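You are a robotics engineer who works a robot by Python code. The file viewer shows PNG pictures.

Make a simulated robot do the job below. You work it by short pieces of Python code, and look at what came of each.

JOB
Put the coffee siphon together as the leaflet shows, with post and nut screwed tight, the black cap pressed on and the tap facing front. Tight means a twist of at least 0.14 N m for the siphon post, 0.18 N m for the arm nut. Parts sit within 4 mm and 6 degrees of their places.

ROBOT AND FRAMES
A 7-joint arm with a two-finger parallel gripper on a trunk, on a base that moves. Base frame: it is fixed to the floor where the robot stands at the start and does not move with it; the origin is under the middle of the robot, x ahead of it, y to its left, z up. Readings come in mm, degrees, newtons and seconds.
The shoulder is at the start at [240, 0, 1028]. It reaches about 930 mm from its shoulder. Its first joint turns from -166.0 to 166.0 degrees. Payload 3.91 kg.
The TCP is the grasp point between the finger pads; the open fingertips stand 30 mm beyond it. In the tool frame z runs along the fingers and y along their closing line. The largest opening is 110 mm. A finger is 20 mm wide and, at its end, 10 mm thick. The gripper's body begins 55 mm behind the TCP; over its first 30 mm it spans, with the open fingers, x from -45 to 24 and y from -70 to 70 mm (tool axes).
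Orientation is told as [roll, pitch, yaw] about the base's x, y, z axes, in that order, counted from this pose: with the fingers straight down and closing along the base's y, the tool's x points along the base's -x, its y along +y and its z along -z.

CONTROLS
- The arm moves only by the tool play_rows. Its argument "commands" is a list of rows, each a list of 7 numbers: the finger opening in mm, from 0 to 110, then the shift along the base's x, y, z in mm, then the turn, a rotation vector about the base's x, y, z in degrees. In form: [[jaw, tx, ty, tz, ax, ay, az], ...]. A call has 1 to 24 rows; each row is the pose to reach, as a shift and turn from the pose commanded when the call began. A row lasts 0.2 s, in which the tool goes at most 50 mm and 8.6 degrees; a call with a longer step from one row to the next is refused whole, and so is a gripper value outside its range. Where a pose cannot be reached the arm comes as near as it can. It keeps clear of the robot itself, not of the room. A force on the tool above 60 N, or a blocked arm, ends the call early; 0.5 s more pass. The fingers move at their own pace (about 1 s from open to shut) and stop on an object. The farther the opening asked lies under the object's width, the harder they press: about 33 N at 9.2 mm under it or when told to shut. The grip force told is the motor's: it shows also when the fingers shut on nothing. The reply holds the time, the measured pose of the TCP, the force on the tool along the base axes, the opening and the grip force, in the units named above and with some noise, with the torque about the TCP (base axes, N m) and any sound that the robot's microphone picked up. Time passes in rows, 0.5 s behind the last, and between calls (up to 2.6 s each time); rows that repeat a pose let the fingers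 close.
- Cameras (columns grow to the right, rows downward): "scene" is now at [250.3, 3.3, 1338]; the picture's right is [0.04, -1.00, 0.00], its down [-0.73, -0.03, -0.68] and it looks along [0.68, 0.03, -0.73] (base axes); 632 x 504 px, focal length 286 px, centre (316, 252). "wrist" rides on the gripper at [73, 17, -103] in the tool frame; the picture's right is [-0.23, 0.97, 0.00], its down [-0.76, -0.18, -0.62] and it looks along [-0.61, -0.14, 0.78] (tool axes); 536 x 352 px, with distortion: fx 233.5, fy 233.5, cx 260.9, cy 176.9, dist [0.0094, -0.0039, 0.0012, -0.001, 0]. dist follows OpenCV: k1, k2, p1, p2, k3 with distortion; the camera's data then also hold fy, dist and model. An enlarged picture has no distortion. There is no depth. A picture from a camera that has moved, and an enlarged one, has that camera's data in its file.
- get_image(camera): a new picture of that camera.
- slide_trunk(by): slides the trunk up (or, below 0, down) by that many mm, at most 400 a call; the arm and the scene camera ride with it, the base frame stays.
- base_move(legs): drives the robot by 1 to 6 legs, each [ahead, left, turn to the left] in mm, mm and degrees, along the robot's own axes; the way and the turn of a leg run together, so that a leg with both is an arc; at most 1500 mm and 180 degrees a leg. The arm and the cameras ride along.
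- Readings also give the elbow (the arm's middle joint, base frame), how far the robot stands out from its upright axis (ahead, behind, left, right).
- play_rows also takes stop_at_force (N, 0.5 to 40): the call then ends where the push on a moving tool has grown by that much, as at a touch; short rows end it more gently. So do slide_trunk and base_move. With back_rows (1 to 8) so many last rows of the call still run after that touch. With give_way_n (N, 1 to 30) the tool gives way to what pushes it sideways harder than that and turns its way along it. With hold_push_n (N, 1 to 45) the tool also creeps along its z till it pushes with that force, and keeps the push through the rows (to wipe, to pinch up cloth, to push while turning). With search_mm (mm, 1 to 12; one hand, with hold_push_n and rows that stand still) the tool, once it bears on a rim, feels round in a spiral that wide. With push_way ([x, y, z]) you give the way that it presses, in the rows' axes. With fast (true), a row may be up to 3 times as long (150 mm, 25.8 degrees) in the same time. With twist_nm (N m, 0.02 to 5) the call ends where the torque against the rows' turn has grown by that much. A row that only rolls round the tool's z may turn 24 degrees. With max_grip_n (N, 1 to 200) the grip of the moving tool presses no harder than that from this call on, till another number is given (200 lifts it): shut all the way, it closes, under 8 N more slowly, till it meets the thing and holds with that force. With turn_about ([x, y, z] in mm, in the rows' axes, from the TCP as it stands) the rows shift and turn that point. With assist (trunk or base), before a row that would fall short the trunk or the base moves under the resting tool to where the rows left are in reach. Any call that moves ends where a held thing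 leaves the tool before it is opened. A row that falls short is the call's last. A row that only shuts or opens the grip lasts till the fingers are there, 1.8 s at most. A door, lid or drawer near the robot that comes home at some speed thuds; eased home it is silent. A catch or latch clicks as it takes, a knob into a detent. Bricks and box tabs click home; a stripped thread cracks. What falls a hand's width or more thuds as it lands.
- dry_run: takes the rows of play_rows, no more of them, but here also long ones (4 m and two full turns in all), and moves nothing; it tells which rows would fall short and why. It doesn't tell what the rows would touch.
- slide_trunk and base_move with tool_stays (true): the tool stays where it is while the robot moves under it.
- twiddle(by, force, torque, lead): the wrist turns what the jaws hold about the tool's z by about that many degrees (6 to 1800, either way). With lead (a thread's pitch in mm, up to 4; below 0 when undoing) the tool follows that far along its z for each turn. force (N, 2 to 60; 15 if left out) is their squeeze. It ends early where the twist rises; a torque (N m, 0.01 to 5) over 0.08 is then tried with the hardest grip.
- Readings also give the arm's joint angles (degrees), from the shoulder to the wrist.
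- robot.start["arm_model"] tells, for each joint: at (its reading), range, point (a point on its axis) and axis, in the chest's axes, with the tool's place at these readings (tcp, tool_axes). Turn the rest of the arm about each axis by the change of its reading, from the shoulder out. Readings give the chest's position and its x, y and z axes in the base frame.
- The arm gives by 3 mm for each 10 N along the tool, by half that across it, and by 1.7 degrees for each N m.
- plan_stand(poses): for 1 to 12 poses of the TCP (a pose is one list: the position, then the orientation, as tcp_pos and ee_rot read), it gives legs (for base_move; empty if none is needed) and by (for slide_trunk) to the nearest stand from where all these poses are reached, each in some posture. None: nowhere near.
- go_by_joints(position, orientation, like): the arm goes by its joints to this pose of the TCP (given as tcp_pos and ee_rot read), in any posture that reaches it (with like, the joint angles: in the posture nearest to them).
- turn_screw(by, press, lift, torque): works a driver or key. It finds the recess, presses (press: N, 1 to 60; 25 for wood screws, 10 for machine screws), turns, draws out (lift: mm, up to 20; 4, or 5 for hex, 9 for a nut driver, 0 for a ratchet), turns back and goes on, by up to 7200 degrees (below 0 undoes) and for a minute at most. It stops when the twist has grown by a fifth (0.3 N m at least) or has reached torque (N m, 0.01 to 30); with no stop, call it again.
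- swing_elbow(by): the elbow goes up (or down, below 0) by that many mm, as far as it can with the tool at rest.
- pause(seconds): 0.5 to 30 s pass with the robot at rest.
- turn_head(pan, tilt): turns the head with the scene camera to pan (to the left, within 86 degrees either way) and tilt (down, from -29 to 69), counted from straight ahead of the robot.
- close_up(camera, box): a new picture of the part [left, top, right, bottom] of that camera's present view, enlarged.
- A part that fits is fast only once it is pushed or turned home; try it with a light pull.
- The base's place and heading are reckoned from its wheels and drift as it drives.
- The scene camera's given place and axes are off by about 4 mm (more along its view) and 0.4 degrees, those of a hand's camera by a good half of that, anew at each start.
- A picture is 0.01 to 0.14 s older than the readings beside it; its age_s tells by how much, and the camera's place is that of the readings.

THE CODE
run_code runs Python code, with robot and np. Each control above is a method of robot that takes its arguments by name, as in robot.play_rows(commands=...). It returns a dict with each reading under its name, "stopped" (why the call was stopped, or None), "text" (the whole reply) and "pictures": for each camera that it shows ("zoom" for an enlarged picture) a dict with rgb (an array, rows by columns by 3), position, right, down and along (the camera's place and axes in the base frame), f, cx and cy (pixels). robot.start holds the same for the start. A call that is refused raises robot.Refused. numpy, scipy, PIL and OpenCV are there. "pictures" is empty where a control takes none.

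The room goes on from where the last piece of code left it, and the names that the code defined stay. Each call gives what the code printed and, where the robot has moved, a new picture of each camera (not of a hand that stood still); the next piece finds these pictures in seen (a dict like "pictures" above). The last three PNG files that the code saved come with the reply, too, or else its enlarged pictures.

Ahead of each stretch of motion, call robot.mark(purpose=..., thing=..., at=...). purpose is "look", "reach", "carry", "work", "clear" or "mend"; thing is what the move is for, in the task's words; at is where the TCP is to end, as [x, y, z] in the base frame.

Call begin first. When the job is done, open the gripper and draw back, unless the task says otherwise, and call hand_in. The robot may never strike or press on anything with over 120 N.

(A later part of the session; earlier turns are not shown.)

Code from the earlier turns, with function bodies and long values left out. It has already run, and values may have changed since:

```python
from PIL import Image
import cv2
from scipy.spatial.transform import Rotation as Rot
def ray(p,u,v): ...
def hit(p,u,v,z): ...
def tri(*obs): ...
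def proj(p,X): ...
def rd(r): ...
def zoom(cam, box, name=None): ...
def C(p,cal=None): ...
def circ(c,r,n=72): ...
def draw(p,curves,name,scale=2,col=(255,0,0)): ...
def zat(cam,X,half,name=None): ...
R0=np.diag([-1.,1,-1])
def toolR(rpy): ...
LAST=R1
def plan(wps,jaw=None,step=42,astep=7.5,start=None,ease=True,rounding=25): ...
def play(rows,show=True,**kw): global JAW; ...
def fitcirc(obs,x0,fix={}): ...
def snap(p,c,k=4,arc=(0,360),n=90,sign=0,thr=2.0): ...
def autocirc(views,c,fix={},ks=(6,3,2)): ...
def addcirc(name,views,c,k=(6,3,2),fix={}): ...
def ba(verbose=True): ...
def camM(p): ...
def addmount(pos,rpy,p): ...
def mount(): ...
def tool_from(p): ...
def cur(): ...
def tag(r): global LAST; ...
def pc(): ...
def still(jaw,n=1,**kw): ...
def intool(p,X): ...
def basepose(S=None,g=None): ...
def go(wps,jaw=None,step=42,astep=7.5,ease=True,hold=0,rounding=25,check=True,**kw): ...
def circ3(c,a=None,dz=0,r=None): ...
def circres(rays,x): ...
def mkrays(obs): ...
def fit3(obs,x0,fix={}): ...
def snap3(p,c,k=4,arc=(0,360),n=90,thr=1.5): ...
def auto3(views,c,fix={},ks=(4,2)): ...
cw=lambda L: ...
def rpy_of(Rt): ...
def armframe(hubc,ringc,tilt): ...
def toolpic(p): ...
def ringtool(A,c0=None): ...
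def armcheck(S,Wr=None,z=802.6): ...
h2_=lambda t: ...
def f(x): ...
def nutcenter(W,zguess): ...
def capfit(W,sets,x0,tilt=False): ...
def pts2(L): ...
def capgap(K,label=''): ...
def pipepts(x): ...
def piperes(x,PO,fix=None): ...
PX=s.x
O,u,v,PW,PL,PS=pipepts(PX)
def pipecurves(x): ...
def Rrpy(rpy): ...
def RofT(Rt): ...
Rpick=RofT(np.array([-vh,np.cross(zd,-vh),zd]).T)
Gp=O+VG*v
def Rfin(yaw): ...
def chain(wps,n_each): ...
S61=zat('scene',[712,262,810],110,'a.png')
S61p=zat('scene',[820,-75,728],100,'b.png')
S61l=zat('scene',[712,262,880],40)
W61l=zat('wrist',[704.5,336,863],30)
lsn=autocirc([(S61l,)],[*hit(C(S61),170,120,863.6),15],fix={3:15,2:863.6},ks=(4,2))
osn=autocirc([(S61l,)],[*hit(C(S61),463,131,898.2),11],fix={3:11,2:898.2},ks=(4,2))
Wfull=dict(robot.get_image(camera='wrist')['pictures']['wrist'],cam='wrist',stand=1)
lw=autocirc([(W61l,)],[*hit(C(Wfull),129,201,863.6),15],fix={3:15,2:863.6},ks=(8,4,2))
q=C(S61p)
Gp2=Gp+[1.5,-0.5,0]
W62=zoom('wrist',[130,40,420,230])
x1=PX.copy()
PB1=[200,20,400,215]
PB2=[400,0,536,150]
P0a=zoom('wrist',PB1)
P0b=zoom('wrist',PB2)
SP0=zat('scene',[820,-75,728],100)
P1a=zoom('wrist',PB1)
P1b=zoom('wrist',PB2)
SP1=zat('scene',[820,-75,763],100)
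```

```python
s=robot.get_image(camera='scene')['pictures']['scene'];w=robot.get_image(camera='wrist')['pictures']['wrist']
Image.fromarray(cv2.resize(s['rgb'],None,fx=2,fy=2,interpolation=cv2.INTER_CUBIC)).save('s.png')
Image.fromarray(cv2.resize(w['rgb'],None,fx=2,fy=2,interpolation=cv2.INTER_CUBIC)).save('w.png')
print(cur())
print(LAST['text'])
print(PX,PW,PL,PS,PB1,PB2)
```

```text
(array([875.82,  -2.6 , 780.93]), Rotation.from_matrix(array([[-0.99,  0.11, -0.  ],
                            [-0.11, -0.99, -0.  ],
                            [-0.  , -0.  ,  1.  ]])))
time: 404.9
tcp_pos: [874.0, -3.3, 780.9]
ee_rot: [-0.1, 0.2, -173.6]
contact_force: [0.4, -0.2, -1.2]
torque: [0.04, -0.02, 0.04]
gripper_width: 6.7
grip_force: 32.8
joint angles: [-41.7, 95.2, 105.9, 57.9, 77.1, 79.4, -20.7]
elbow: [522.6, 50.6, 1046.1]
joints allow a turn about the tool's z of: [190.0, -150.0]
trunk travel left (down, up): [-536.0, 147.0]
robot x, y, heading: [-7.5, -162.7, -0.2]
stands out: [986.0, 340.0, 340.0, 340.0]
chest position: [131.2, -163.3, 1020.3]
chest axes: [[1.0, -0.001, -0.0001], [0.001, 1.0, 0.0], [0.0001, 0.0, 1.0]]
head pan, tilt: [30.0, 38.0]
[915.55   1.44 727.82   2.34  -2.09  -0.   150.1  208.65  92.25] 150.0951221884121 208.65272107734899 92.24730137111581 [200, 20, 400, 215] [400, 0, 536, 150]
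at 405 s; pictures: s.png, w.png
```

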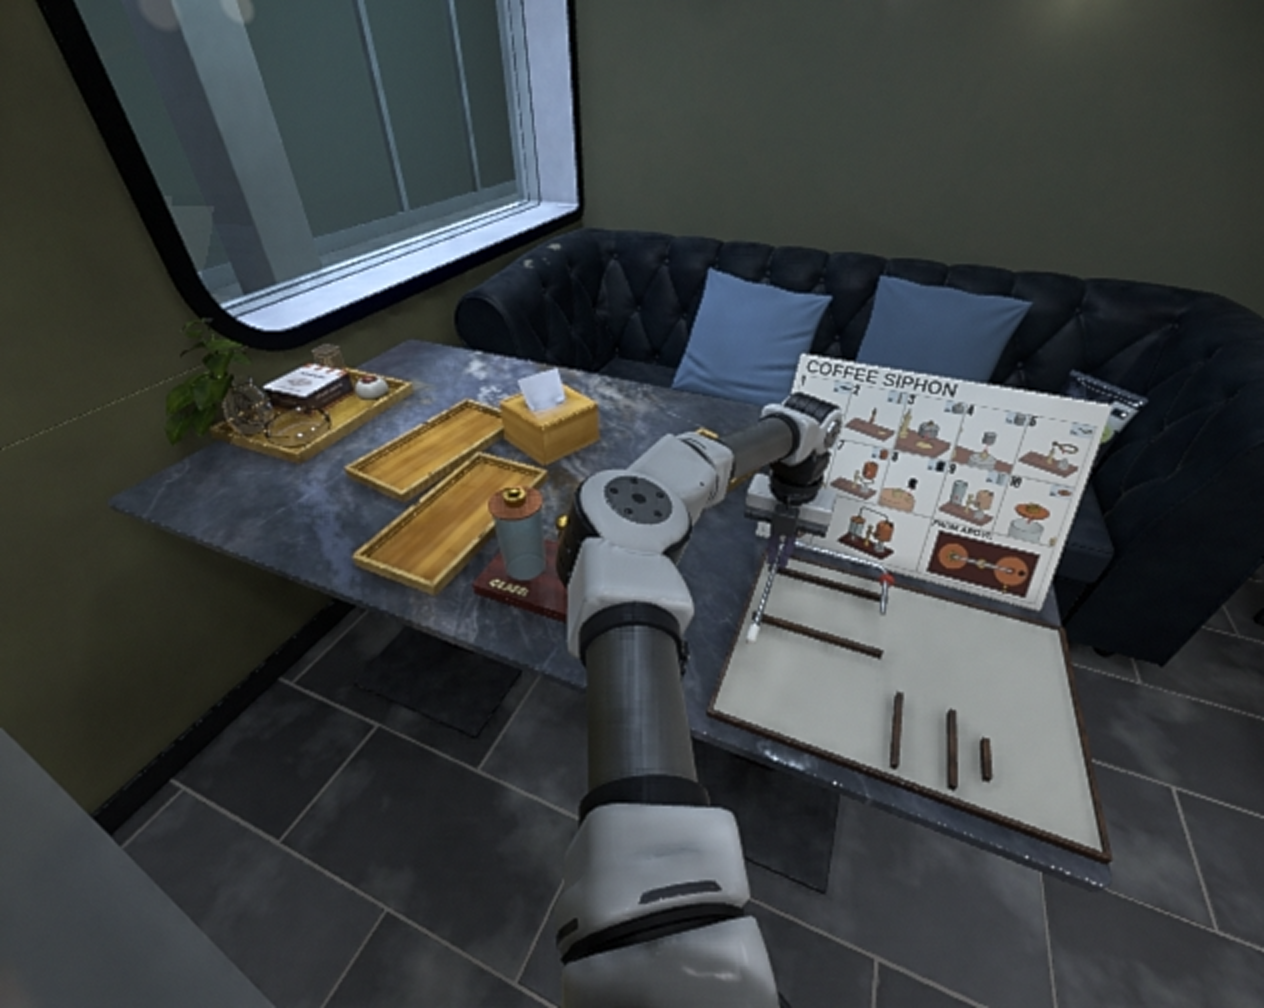

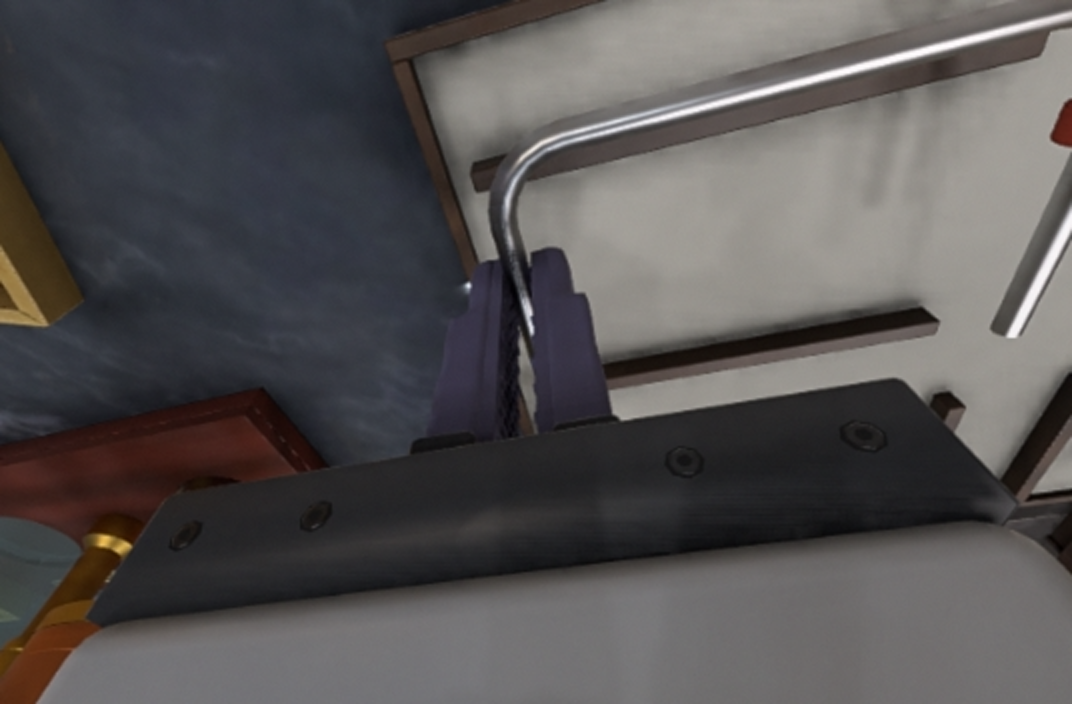

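```python
def Tmat(R): return R.as_matrix()@R0
def pipe_tool(dx=42,dz=19,n=12):
    A=np.array([dx-PL,0,dz]);B=np.array([dx,0,dz]);Cc=np.array([dx,PW,dz]);D=np.array([dx-PS,PW,dz])
    return np.vstack([np.linspace(A,B,n),np.linspace(B,Cc,n),np.linspace(Cc,D,n)])
hand=np.array([[x,y,z] for x in(-45,24) for y in (-70,0,70) for z in(-55,-85,-130)]+[[90,17,-103],[0,0,30]])
obst={'boiler':((728,189),55,905),'cap':((730,160),15,906),'nut':((716,262),15,842),'glass':((705.6,337),45,865)}
def clear(rows,start=None):
    p0,r0=start or cur();out=[]
    for r in rows:
        p=p0+np.array(r[1:4]);R=Rot.from_rotvec(np.radians(r[4:7]))*r0
        best=[]
        for pts in (pipe_tool(),hand):
            X=p+pts@Tmat(R).T;m=1e9;nm=''
            for k,(c,rad,top) in obst.items():
                dr=np.maximum(np.linalg.norm(X[:,:2]-c,axis=1)-rad,0);dz=np.maximum(X[:,2]-top,0)
                d=np.hypot(dr,dz).min()
                if d<m:m=d;nm=k
            best.append((nm,round(m)))
        tip=p+pipe_tool()[0]@Tmat(R).T
        print(np.round(p),best,np.round(tip))
Rf=Rfin(8.4)
rv=(Rf*Rpick.inv()).as_rotvec();print(np.degrees(np.linalg.norm(rv)),rv/np.linalg.norm(rv))
def Rmid(t): return Rot.from_rotvec(t*rv)*Rpick
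print(Tmat(Rf),Tmat(Rpick))
```

```text
90.01600627033694 [ 0.13 -0.99  0.02]
[[ 0.    0.15  0.99]
 [ 0.   -0.99  0.15]
 [ 1.    0.    0.  ]] [[ 0.99  0.11  0.  ]
 [ 0.11 -0.99  0.  ]
 [ 0.    0.   -1.  ]]
at 405 s; pictures: none, as the robot has not moved
```

```python
f=Tmat(Rf)[:,2]
HL=np.array([705.6,337.3,863.6]);HB=np.array([728.4,189.4,898.2])
hov=HL-19*f;hov[2]=1056
wps=[((868,5,890),Rmid(0.12)),((815,170,1065),Rmid(0.75)),((735,298,1075),Rf),(hov,Rf)]
rows=plan(wps,0,step=36,astep=6.5,rounding=25)
print(len(rows));clear(rows)
print(robot.dry_run(commands=rows)['text'])
```

```text
20
[875.  -1. 798.] [('boiler', 151), ('boiler', 101)] [710. -20. 774.]
[872.   1. 832.] [('boiler', 148), ('boiler', 96)] [709. -18. 798.]
[870.   3. 866.] [('boiler', 146), ('boiler', 92)] [709. -15. 822.]
[866.  13. 897.] [('boiler', 136), ('boiler', 87)] [709.  -5. 840.]
[860.  30. 917.] [('boiler', 118), ('boiler', 78)] [710.  13. 843.]
[854.  48. 936.] [('boiler', 100), ('boiler', 74)] [713.  32. 847.]
[848.  66. 955.] [('boiler', 81), ('boiler', 76)] [718.  50. 851.]
[843.  84. 974.] [('boiler', 63), ('boiler', 85)] [724.  70. 856.]
[837. 102. 993.] [('boiler', 45), ('cap', 96)] [731.  89. 863.]
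[ 831.  120. 1012.] [('boiler', 26), ('cap', 108)] [740. 109. 871.]
[ 825.  138. 1031.] [('boiler', 9), ('boiler', 119)] [749. 128. 881.]
[ 820.  155. 1050.] [('boiler', 0), ('cap', 129)] [760. 148. 893.]
[ 810.  178. 1064.] [('boiler', 0), ('cap', 136)] [767. 173. 902.]
[ 792.  207. 1068.] [('boiler', 0), ('cap', 135)] [764. 204. 902.]
[ 774.  236. 1070.] [('boiler', 1), ('cap', 130)] [761. 234. 903.]
[ 756.  264. 1072.] [('boiler', 26), ('boiler', 128)] [758. 265. 905.]
[ 737.  292. 1073.] [('glass', 45), ('boiler', 125)] [752. 295. 906.]
[ 713.  315. 1066.] [('glass', 35), ('boiler', 118)] [731. 318. 900.]
[ 695.  329. 1059.] [('glass', 27), ('boiler', 118)] [713. 331. 892.]
[ 687.  335. 1056.] [('glass', 24), ('boiler', 119)] [706. 337. 889.]
every row is in reach
at 405 s; pictures: scene, wrist
```

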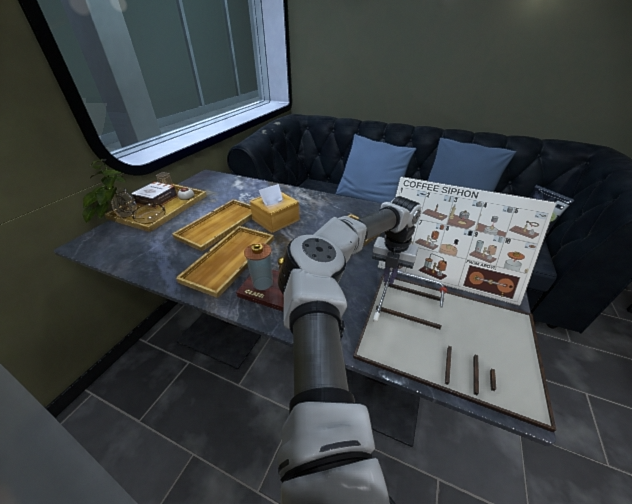

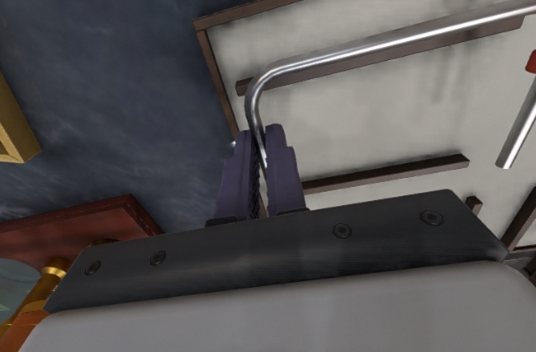

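```python
wps=[((868,5,890),Rmid(0.15)),((815,110,1085),Rmid(0.9)),((770,230,1105),Rf),((705,318,1090),Rf),(hov,Rf)]
rows=plan(wps,0,step=36,astep=6.8,rounding=25)
print(len(rows));clear(rows)
print(robot.dry_run(commands=rows)['text'])
```

```text
23
[875.  -1. 798.] [('boiler', 151), ('boiler', 101)] [710. -20. 773.]
[872.   1. 832.] [('boiler', 148), ('boiler', 95)] [710. -18. 794.]
[870.   3. 866.] [('boiler', 146), ('boiler', 91)] [710. -15. 817.]
[866.   9. 897.] [('boiler', 139), ('boiler', 88)] [712.  -9. 832.]
[861.  19. 917.] [('boiler', 129), ('boiler', 83)] [715.   2. 835.]
[856.  29. 935.] [('boiler', 119), ('boiler', 80)] [720.  13. 837.]
[851.  39. 954.] [('boiler', 108), ('boiler', 81)] [727.  24. 841.]
[846.  49. 972.] [('boiler', 98), ('boiler', 85)] [735.  36. 847.]
[841.  59. 991.] [('boiler', 87), ('boiler', 92)] [745.  48. 854.]
[ 835.   69. 1010.] [('boiler', 77), ('boiler', 100)] [756.  60. 862.]
[ 830.   79. 1028.] [('boiler', 69), ('boiler', 111)] [768.  72. 873.]
[ 825.   89. 1047.] [('boiler', 62), ('cap', 120)] [780.  84. 885.]
[ 820.   99. 1065.] [('boiler', 58), ('cap', 131)] [794.  96. 900.]
[ 813.  116. 1084.] [('boiler', 53), ('cap', 142)] [805. 115. 916.]
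[ 801.  147. 1091.] [('boiler', 35), ('cap', 147)] [802. 147. 923.]
[ 789.  178. 1096.] [('boiler', 28), ('cap', 149)] [797. 180. 929.]
[ 777.  210. 1102.] [('boiler', 32), ('cap', 153)] [792. 212. 935.]
[ 762.  240. 1103.] [('boiler', 37), ('cap', 152)] [780. 243. 936.]
[ 742.  268. 1099.] [('boiler', 42), ('boiler', 149)] [761. 270. 932.]
[ 722.  295. 1094.] [('boiler', 59), ('boiler', 144)] [741. 298. 927.]
[ 702.  319. 1082.] [('glass', 50), ('boiler', 136)] [721. 322. 915.]
[ 691.  330. 1064.] [('glass', 33), ('boiler', 124)] [710. 333. 898.]
[ 687.  335. 1056.] [('glass', 24), ('boiler', 119)] [706. 337. 889.]
every row is in reach
at 405 s; pictures: scene, wrist
```

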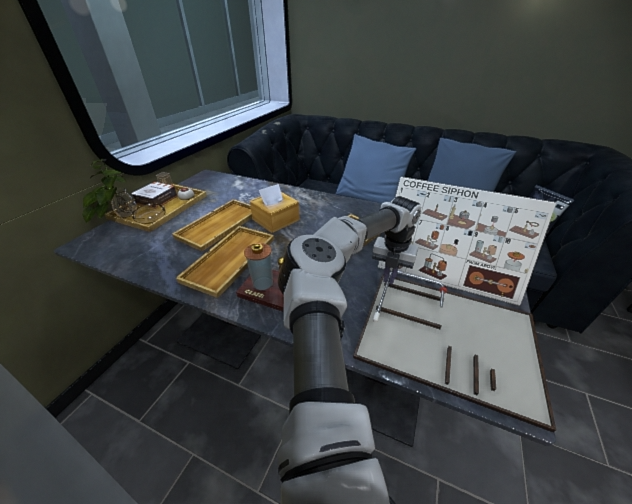

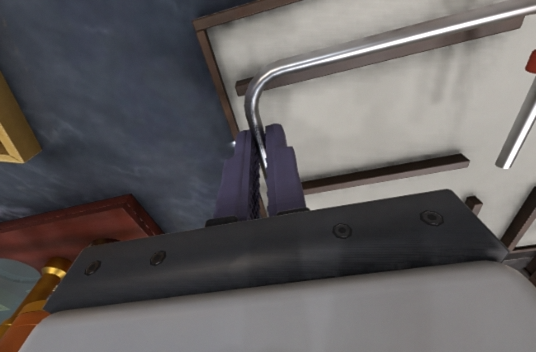

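```python
robot.mark(purpose='carry',thing='siphon pipe',at=[float(hov[0]),float(hov[1]),888.0])
r=play(rows)
print(r['text'])
```

```text
t 409.8 pos [ 684.3  334.8 1056.2] rot [  34.5   89.8 -136.7] F [-0.5  0.2 -0.8] T [ 0.02  0.03 -0.02] w 6.7 g 32.9 stop None
   q [-110.2   99.7   92.9   96.6  136.3   -6.7  -55.6] elbow [141.2, 182.3, 1076.1] chest [130.7, -164.4, 1017.2] base [-7.5, -162.7, -0.2]
time: 409.8
tcp_pos: [684.3, 334.8, 1056.2]
ee_rot: [34.5, 89.8, -136.7]
contact_force: [-0.5, 0.2, -0.8]
torque: [0.02, 0.03, -0.02]
gripper_width: 6.7
grip_force: 32.9
joint angles: [-110.2, 99.7, 92.9, 96.6, 136.3, -6.7, -55.6]
elbow: [141.2, 182.3, 1076.1]
joints allow a turn about the tool's z of: [250.0, -110.0]
trunk travel left (down, up): [-536.0, 147.0]
robot x, y, heading: [-7.5, -162.7, -0.2]
stands out: [725.0, 340.0, 545.0, 340.0]
chest position: [130.7, -164.4, 1017.2]
chest axes: [[1.0, -0.001, -0.0001], [0.001, 1.0, 0.0], [0.0001, 0.0, 1.0]]
head pan, tilt: [30.0, 38.0]
at 410 s; pictures: scene, wrist
```

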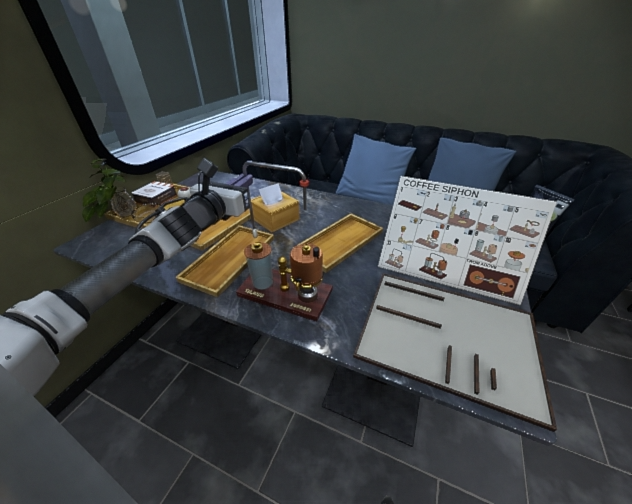

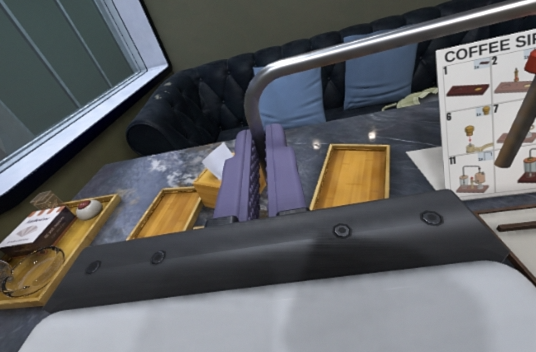

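```python
Z1=zat('scene',[706,337,878],30,'a.png')
Z2=zat('scene',[715,262,975],150,'b.png')
P2a=zoom('wrist',PB1);P2b=zoom('wrist',PB2)
im=np.vstack([np.hstack([cv2.resize(P1a['rgb'],(500,490)),cv2.resize(P1b['rgb'],(444,490))]),np.hstack([cv2.resize(P2a['rgb'],(500,490)),cv2.resize(P2b['rgb'],(444,490))])])
Image.fromarray(im).save('c.png')
print(Z1['rgb'].shape,Z1['f'],P2a['rgb'].shape,P2b['rgb'].shape)
print(cur()[0],Tmat(cur()[1]))
```

```text
(504, 632, 3) 1714.7 (351, 536, 3) (351, 536, 3)
[ 683.44  335.37 1056.57] [[ 0.    0.15  0.99]
 [ 0.   -0.99  0.15]
 [ 1.    0.   -0.  ]]
at 410 s; pictures: a.png, b.png, c.png
```

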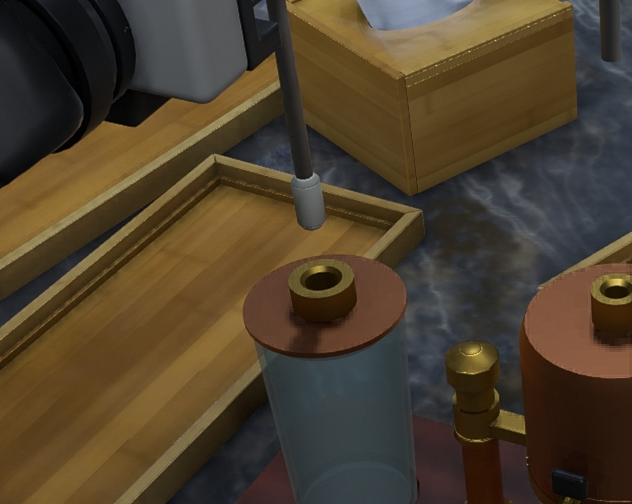

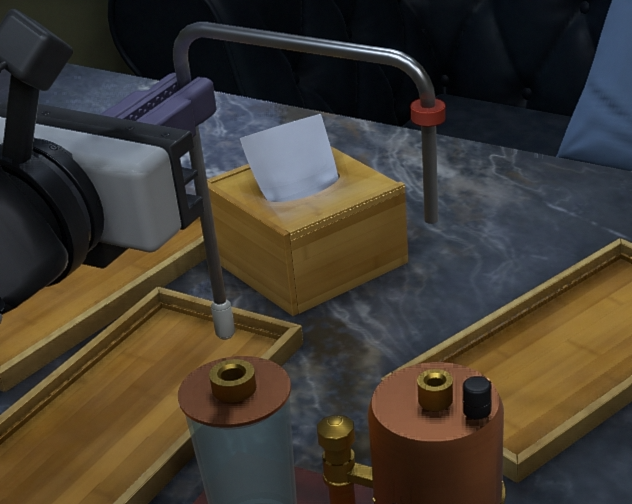

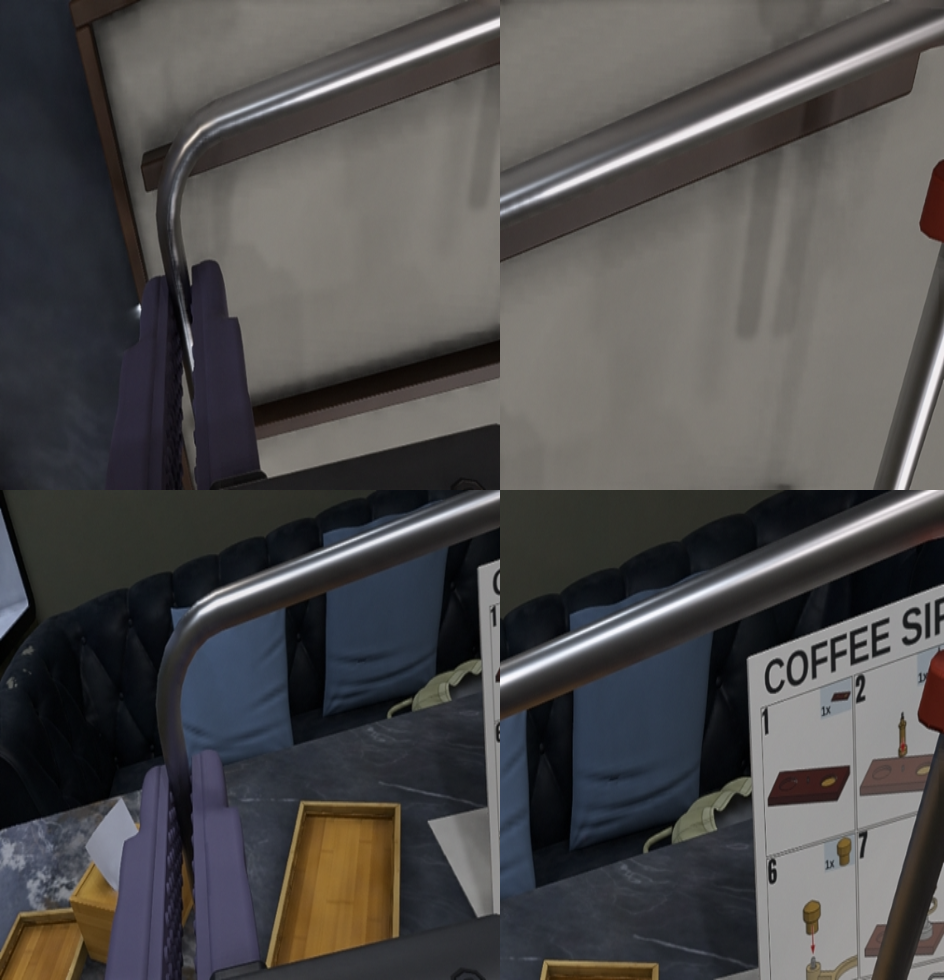

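```python
p,R=cur();T=Tmat(R)
def pw(v): return p+T@np.array(v,float)
tip=pw([42-PL,0,19]);stip=pw([42-PS,PW,19]);print(tip,stip)
cv_=[np.array([tip,pw([42,0,19]),pw([42,PW,19]),stip]),circ(tip,7),circ(tip+[0,0,25],7),circ(stip,4),circ(HL,15),circ(HL,7.7),circ(HB,11),circ(HB,4.8)]
Z3=zat('scene',[728,189,955],30)
Z4=zat('scene',[715,262,1075],70)
draw(Z1,cv_,'a.png');draw(Z3,cv_,'b.png');draw(Z4,cv_,'c.png')
```

```text
[701.58 337.58 889.84] [ 724.52  189.62 1006.73]
at 410 s; pictures: a.png, b.png, c.png
```

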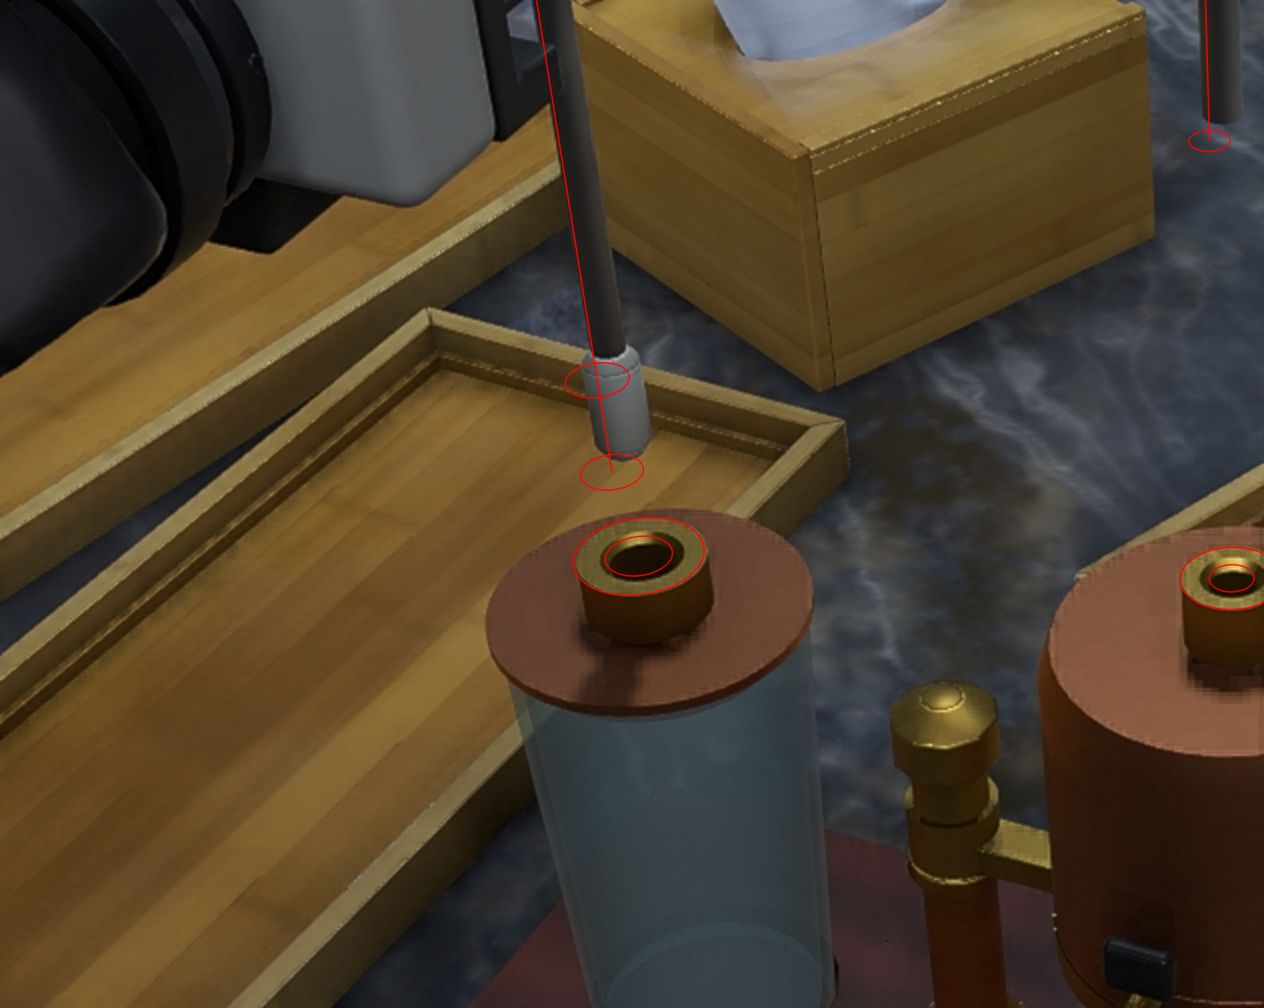

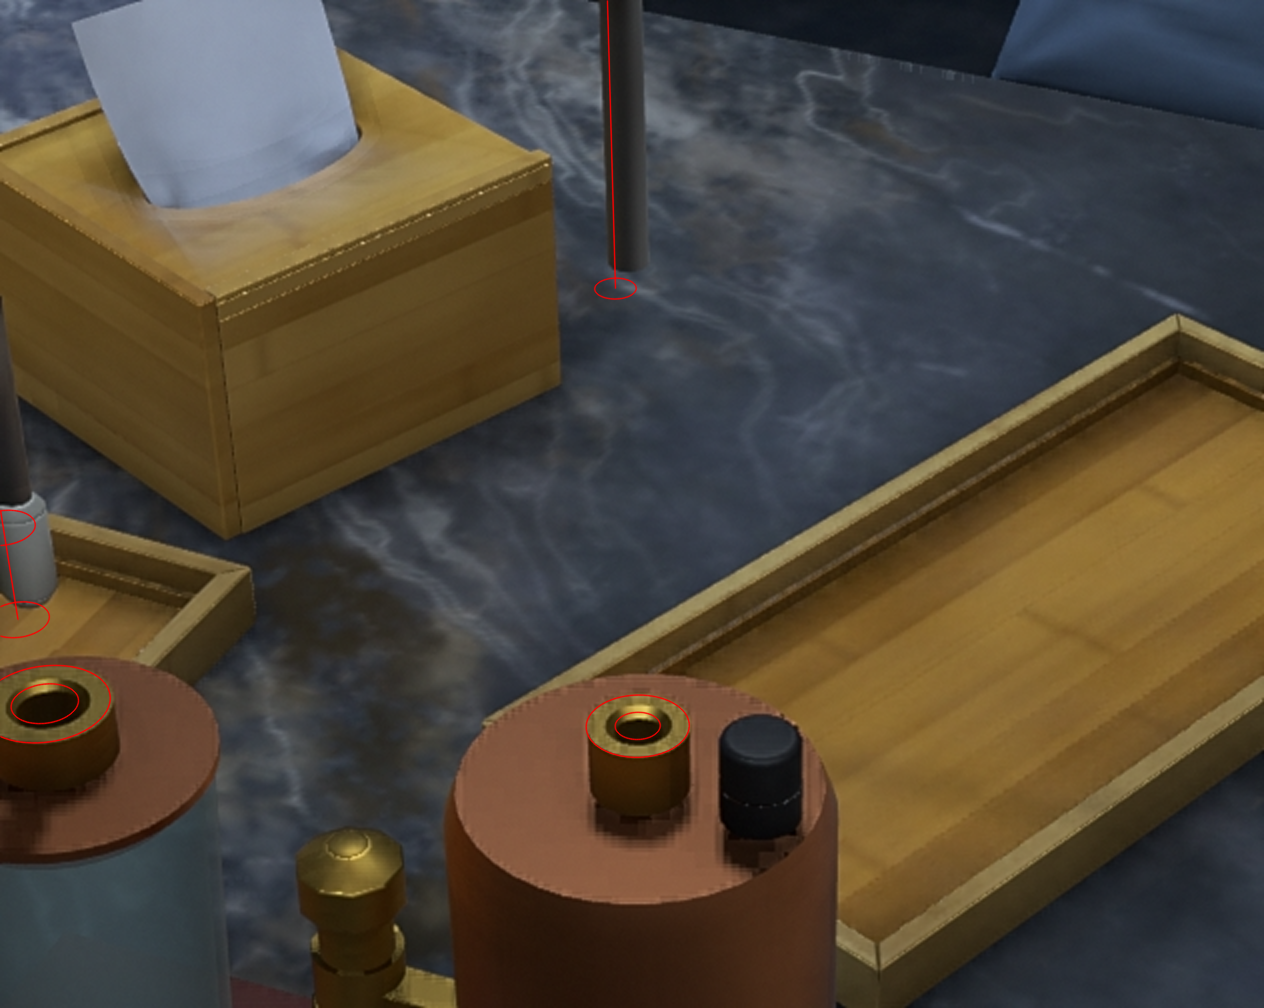

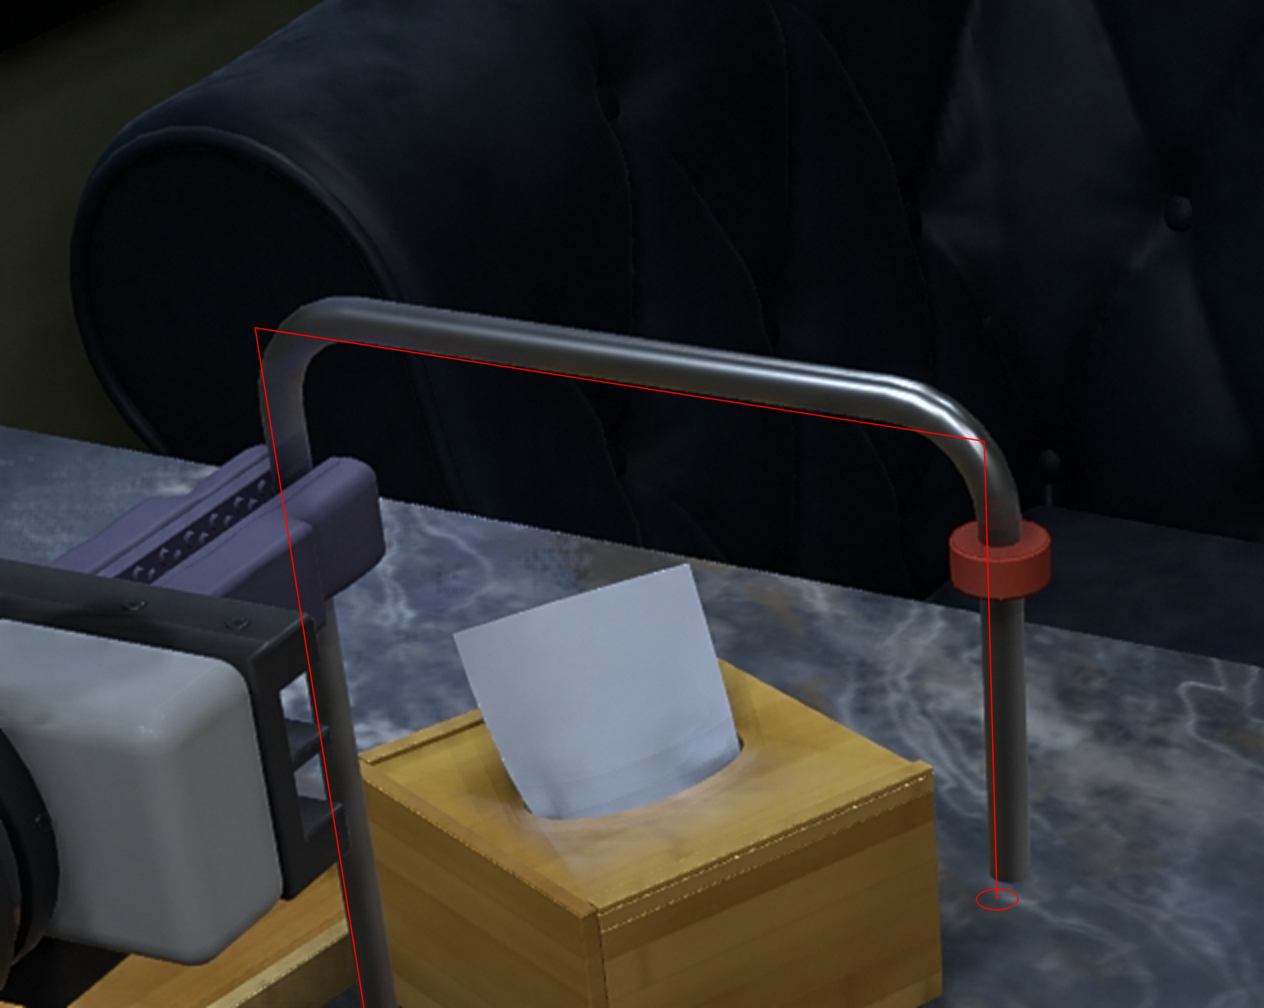

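```python
from scipy.optimize import least_squares
from scipy import ndimage as ndi
def sil(p,A,B,r,k,n=14,thr=2.0):
    """edge points of a cylinder A-B radius r in picture p"""
    q=C(p);o=q['position'];im=cv2.GaussianBlur(p['rgb'].astype(np.float32),(0,0),0.8);H,W=im.shape[:2];out=[]
    t=(B-A)/np.linalg.norm(B-A)
    for s in np.linspace(0,1,n):
        X=A+s*(B-A);m=np.cross(t,X-o);m/=np.linalg.norm(m)
        if np.dot(X-o,q['along'])<5: continue
        for sg in(1,-1):
            e=proj(q,X+sg*r*m);c=proj(q,X);tt=proj(q,X+t)-c;tt/=np.linalg.norm(tt);nn=np.array([-tt[1],tt[0]])
            ss=np.arange(-k,k+.01,.25);P=e+ss[:,None]*nn
            if P.min()<3 or P[:,0].max()>W-4 or P[:,1].max()>H-4: continue
            prof=np.mean([np.stack([ndi.map_coordinates(im[...,ch],[(P+a*tt)[:,1],(P+a*tt)[:,0]],order=1) for ch in range(3)],1) for a in(-2,-1,0,1,2)],0)
            g=np.linalg.norm(np.gradient(prof,axis=0),axis=1)*4;i=g.argmax()
            if 0<i<len(g)-1 and g[i]>thr: out.append((P[i],sg))
    return out
def segs(x):
    O,u,v,W,L,S=pipepts(x)
    return {'long':(O+20*v,O+30*v,4),'long2':(O+60*v,O+(L-32)*v,4),'bar':(O+24*u,O+(W-24)*u,4),'short':(O+W*u+42*v,O+W*u+(S-4)*v,4)}
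def silres(x,E):
    out=[];S_=segs(x)
    for k,o,d,sg in E:
        A,B,r=S_[k];t=(B-A)/np.linalg.norm(B-A);m=np.cross(t,d);m/=np.linalg.norm(m)
        out.append(np.dot(o-A,m)-sg*x[9])
    return np.array(out)
def getE(ps,x,k,keys):
    E=[];pts={}
    for p in ps:
        for key,(A,B,r) in segs(x).items():
            if key not in keys: continue
            for e,sg in sil(p,A,B,x[9],k):
                o,d=ray(C(p),*e);E.append((key,o,d,sg));pts.setdefault(id(p),[]).append(e)
    return E,pts
def showE(p,x,pts,name):
    O,u,v,W,L,S=pipepts(x);draw(p,pipecurves(x)+[circ(O+L*v,4.5),circ(O+(L-2)*v,6.5),circ(O+W*u+S*v,4)],name);im=np.array(Image.open(name))
    for e in pts.get(id(p),[]): cv2.circle(im,tuple(int(round(t*2+.5)) for t in e),2,(0,255,0),-1)
    Image.fromarray(im).save(name)
Rp=Rot.from_matrix(np.array([T[:,1],-T[:,0],np.cross(T[:,1],-T[:,0])]).T)
x0=np.r_[pw([42,0,19]),Rp.as_rotvec(),PW,PL,PS,4]
W1=zoom('wrist',[220,20,400,150]);W2=zoom('wrist',[340,0,536,130]);W3=zoom('wrist',[420,70,536,185])
for W_,n in zip((W1,W2,W3),'abc'): showE(W_,x0,{},n+'.png')
```

```text
at 410 s; pictures: a.png, b.png, c.png
```

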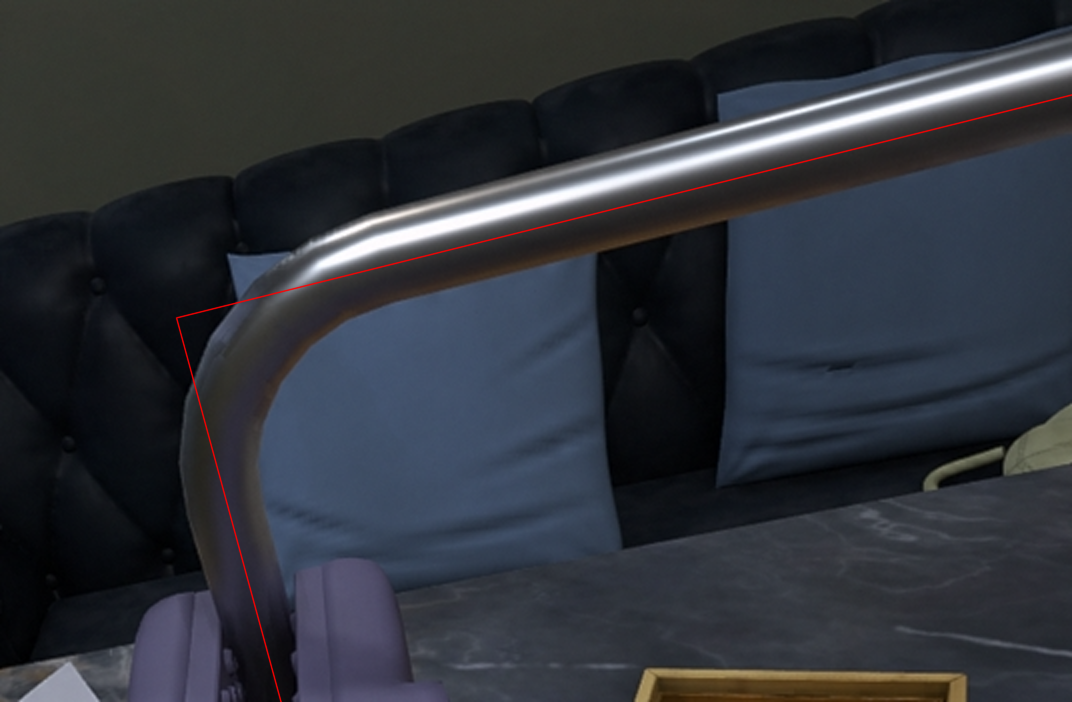

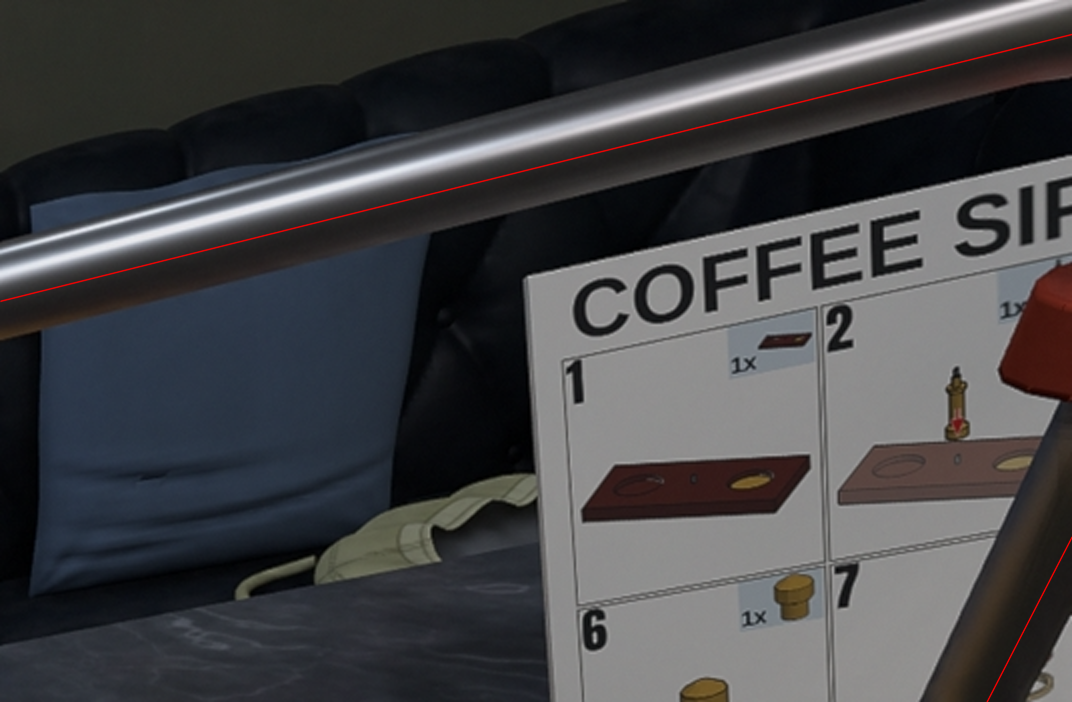

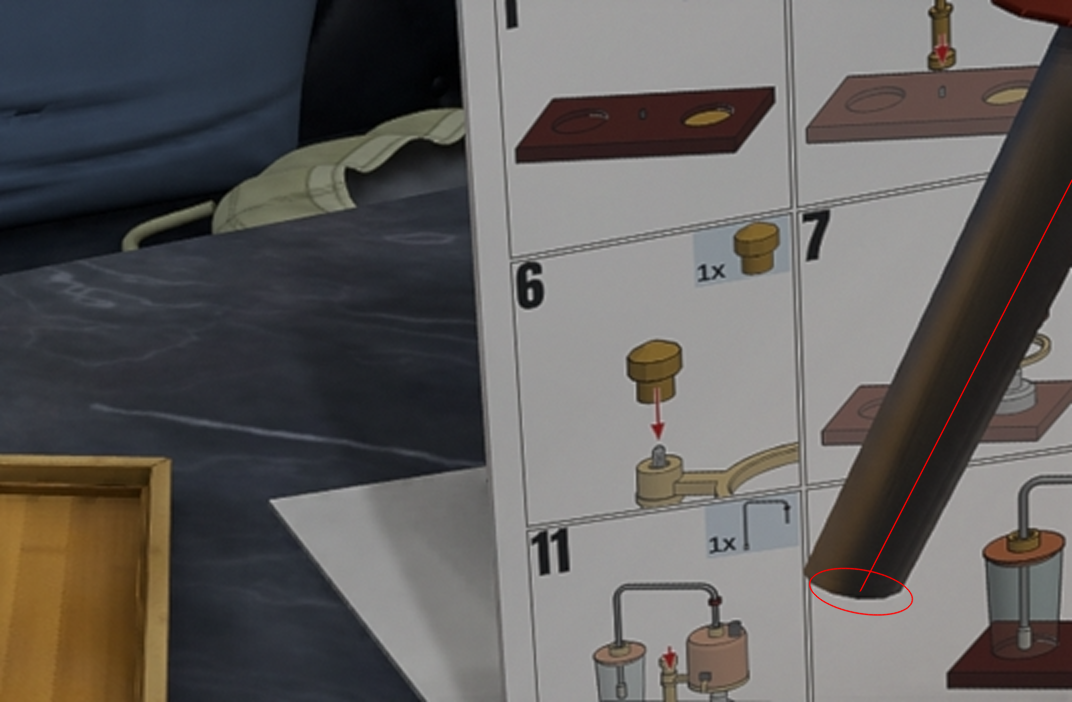

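```python
Z5=zat('scene',[706,337,965],30);Z6=zat('scene',[706,330,1080],30);Z7=zat('scene',[728,200,1060],30)
SP=[Z1,Z3,Z5,Z6,Z7]
def fitpipe(ps,x,keys,ks=(6,3,2),prior=None,extra=None):
    x=x.copy()
    for k in ks:
        E,pts=getE(ps,x,k,keys)
        def res(y): return np.r_[silres(y,E)/0.25,prior(y),extra(y) if extra else []]
        s=least_squares(res,x,loss='soft_l1',f_scale=1);x=s.x
    e=silres(x,E);cov=np.linalg.inv(s.jac.T@s.jac)
    return x,pts,np.median(abs(e)),np.sqrt(np.diag(cov))
def rotdiff(y): return np.degrees((Rot.from_rotvec(y[3:6])*Rp.inv()).as_rotvec())
xs=x0.copy();xs[:3]+=[3.5,0,3.5]
pr=lambda y:np.r_[(y[:3]-xs[:3])/20,rotdiff(y)/0.4,(y[6:9]-[150,PL,PS])/0.1,(y[9]-4)/0.2]
E,pts=getE(SP,xs,6,('long2','bar','short'));print(len(E))
print(np.round(silres(xs,E)[:12],1))
for W_,n in zip((Z1,Z5,Z7),'abc'): showE(W_,xs,pts,n+'.png')
```

```text
206
[0.7 0.7 0.5 0.6 0.8 0.5 0.8 0.5 1.3 0.5 1.7 1.1]
at 410 s; pictures: a.png, b.png, c.png
```

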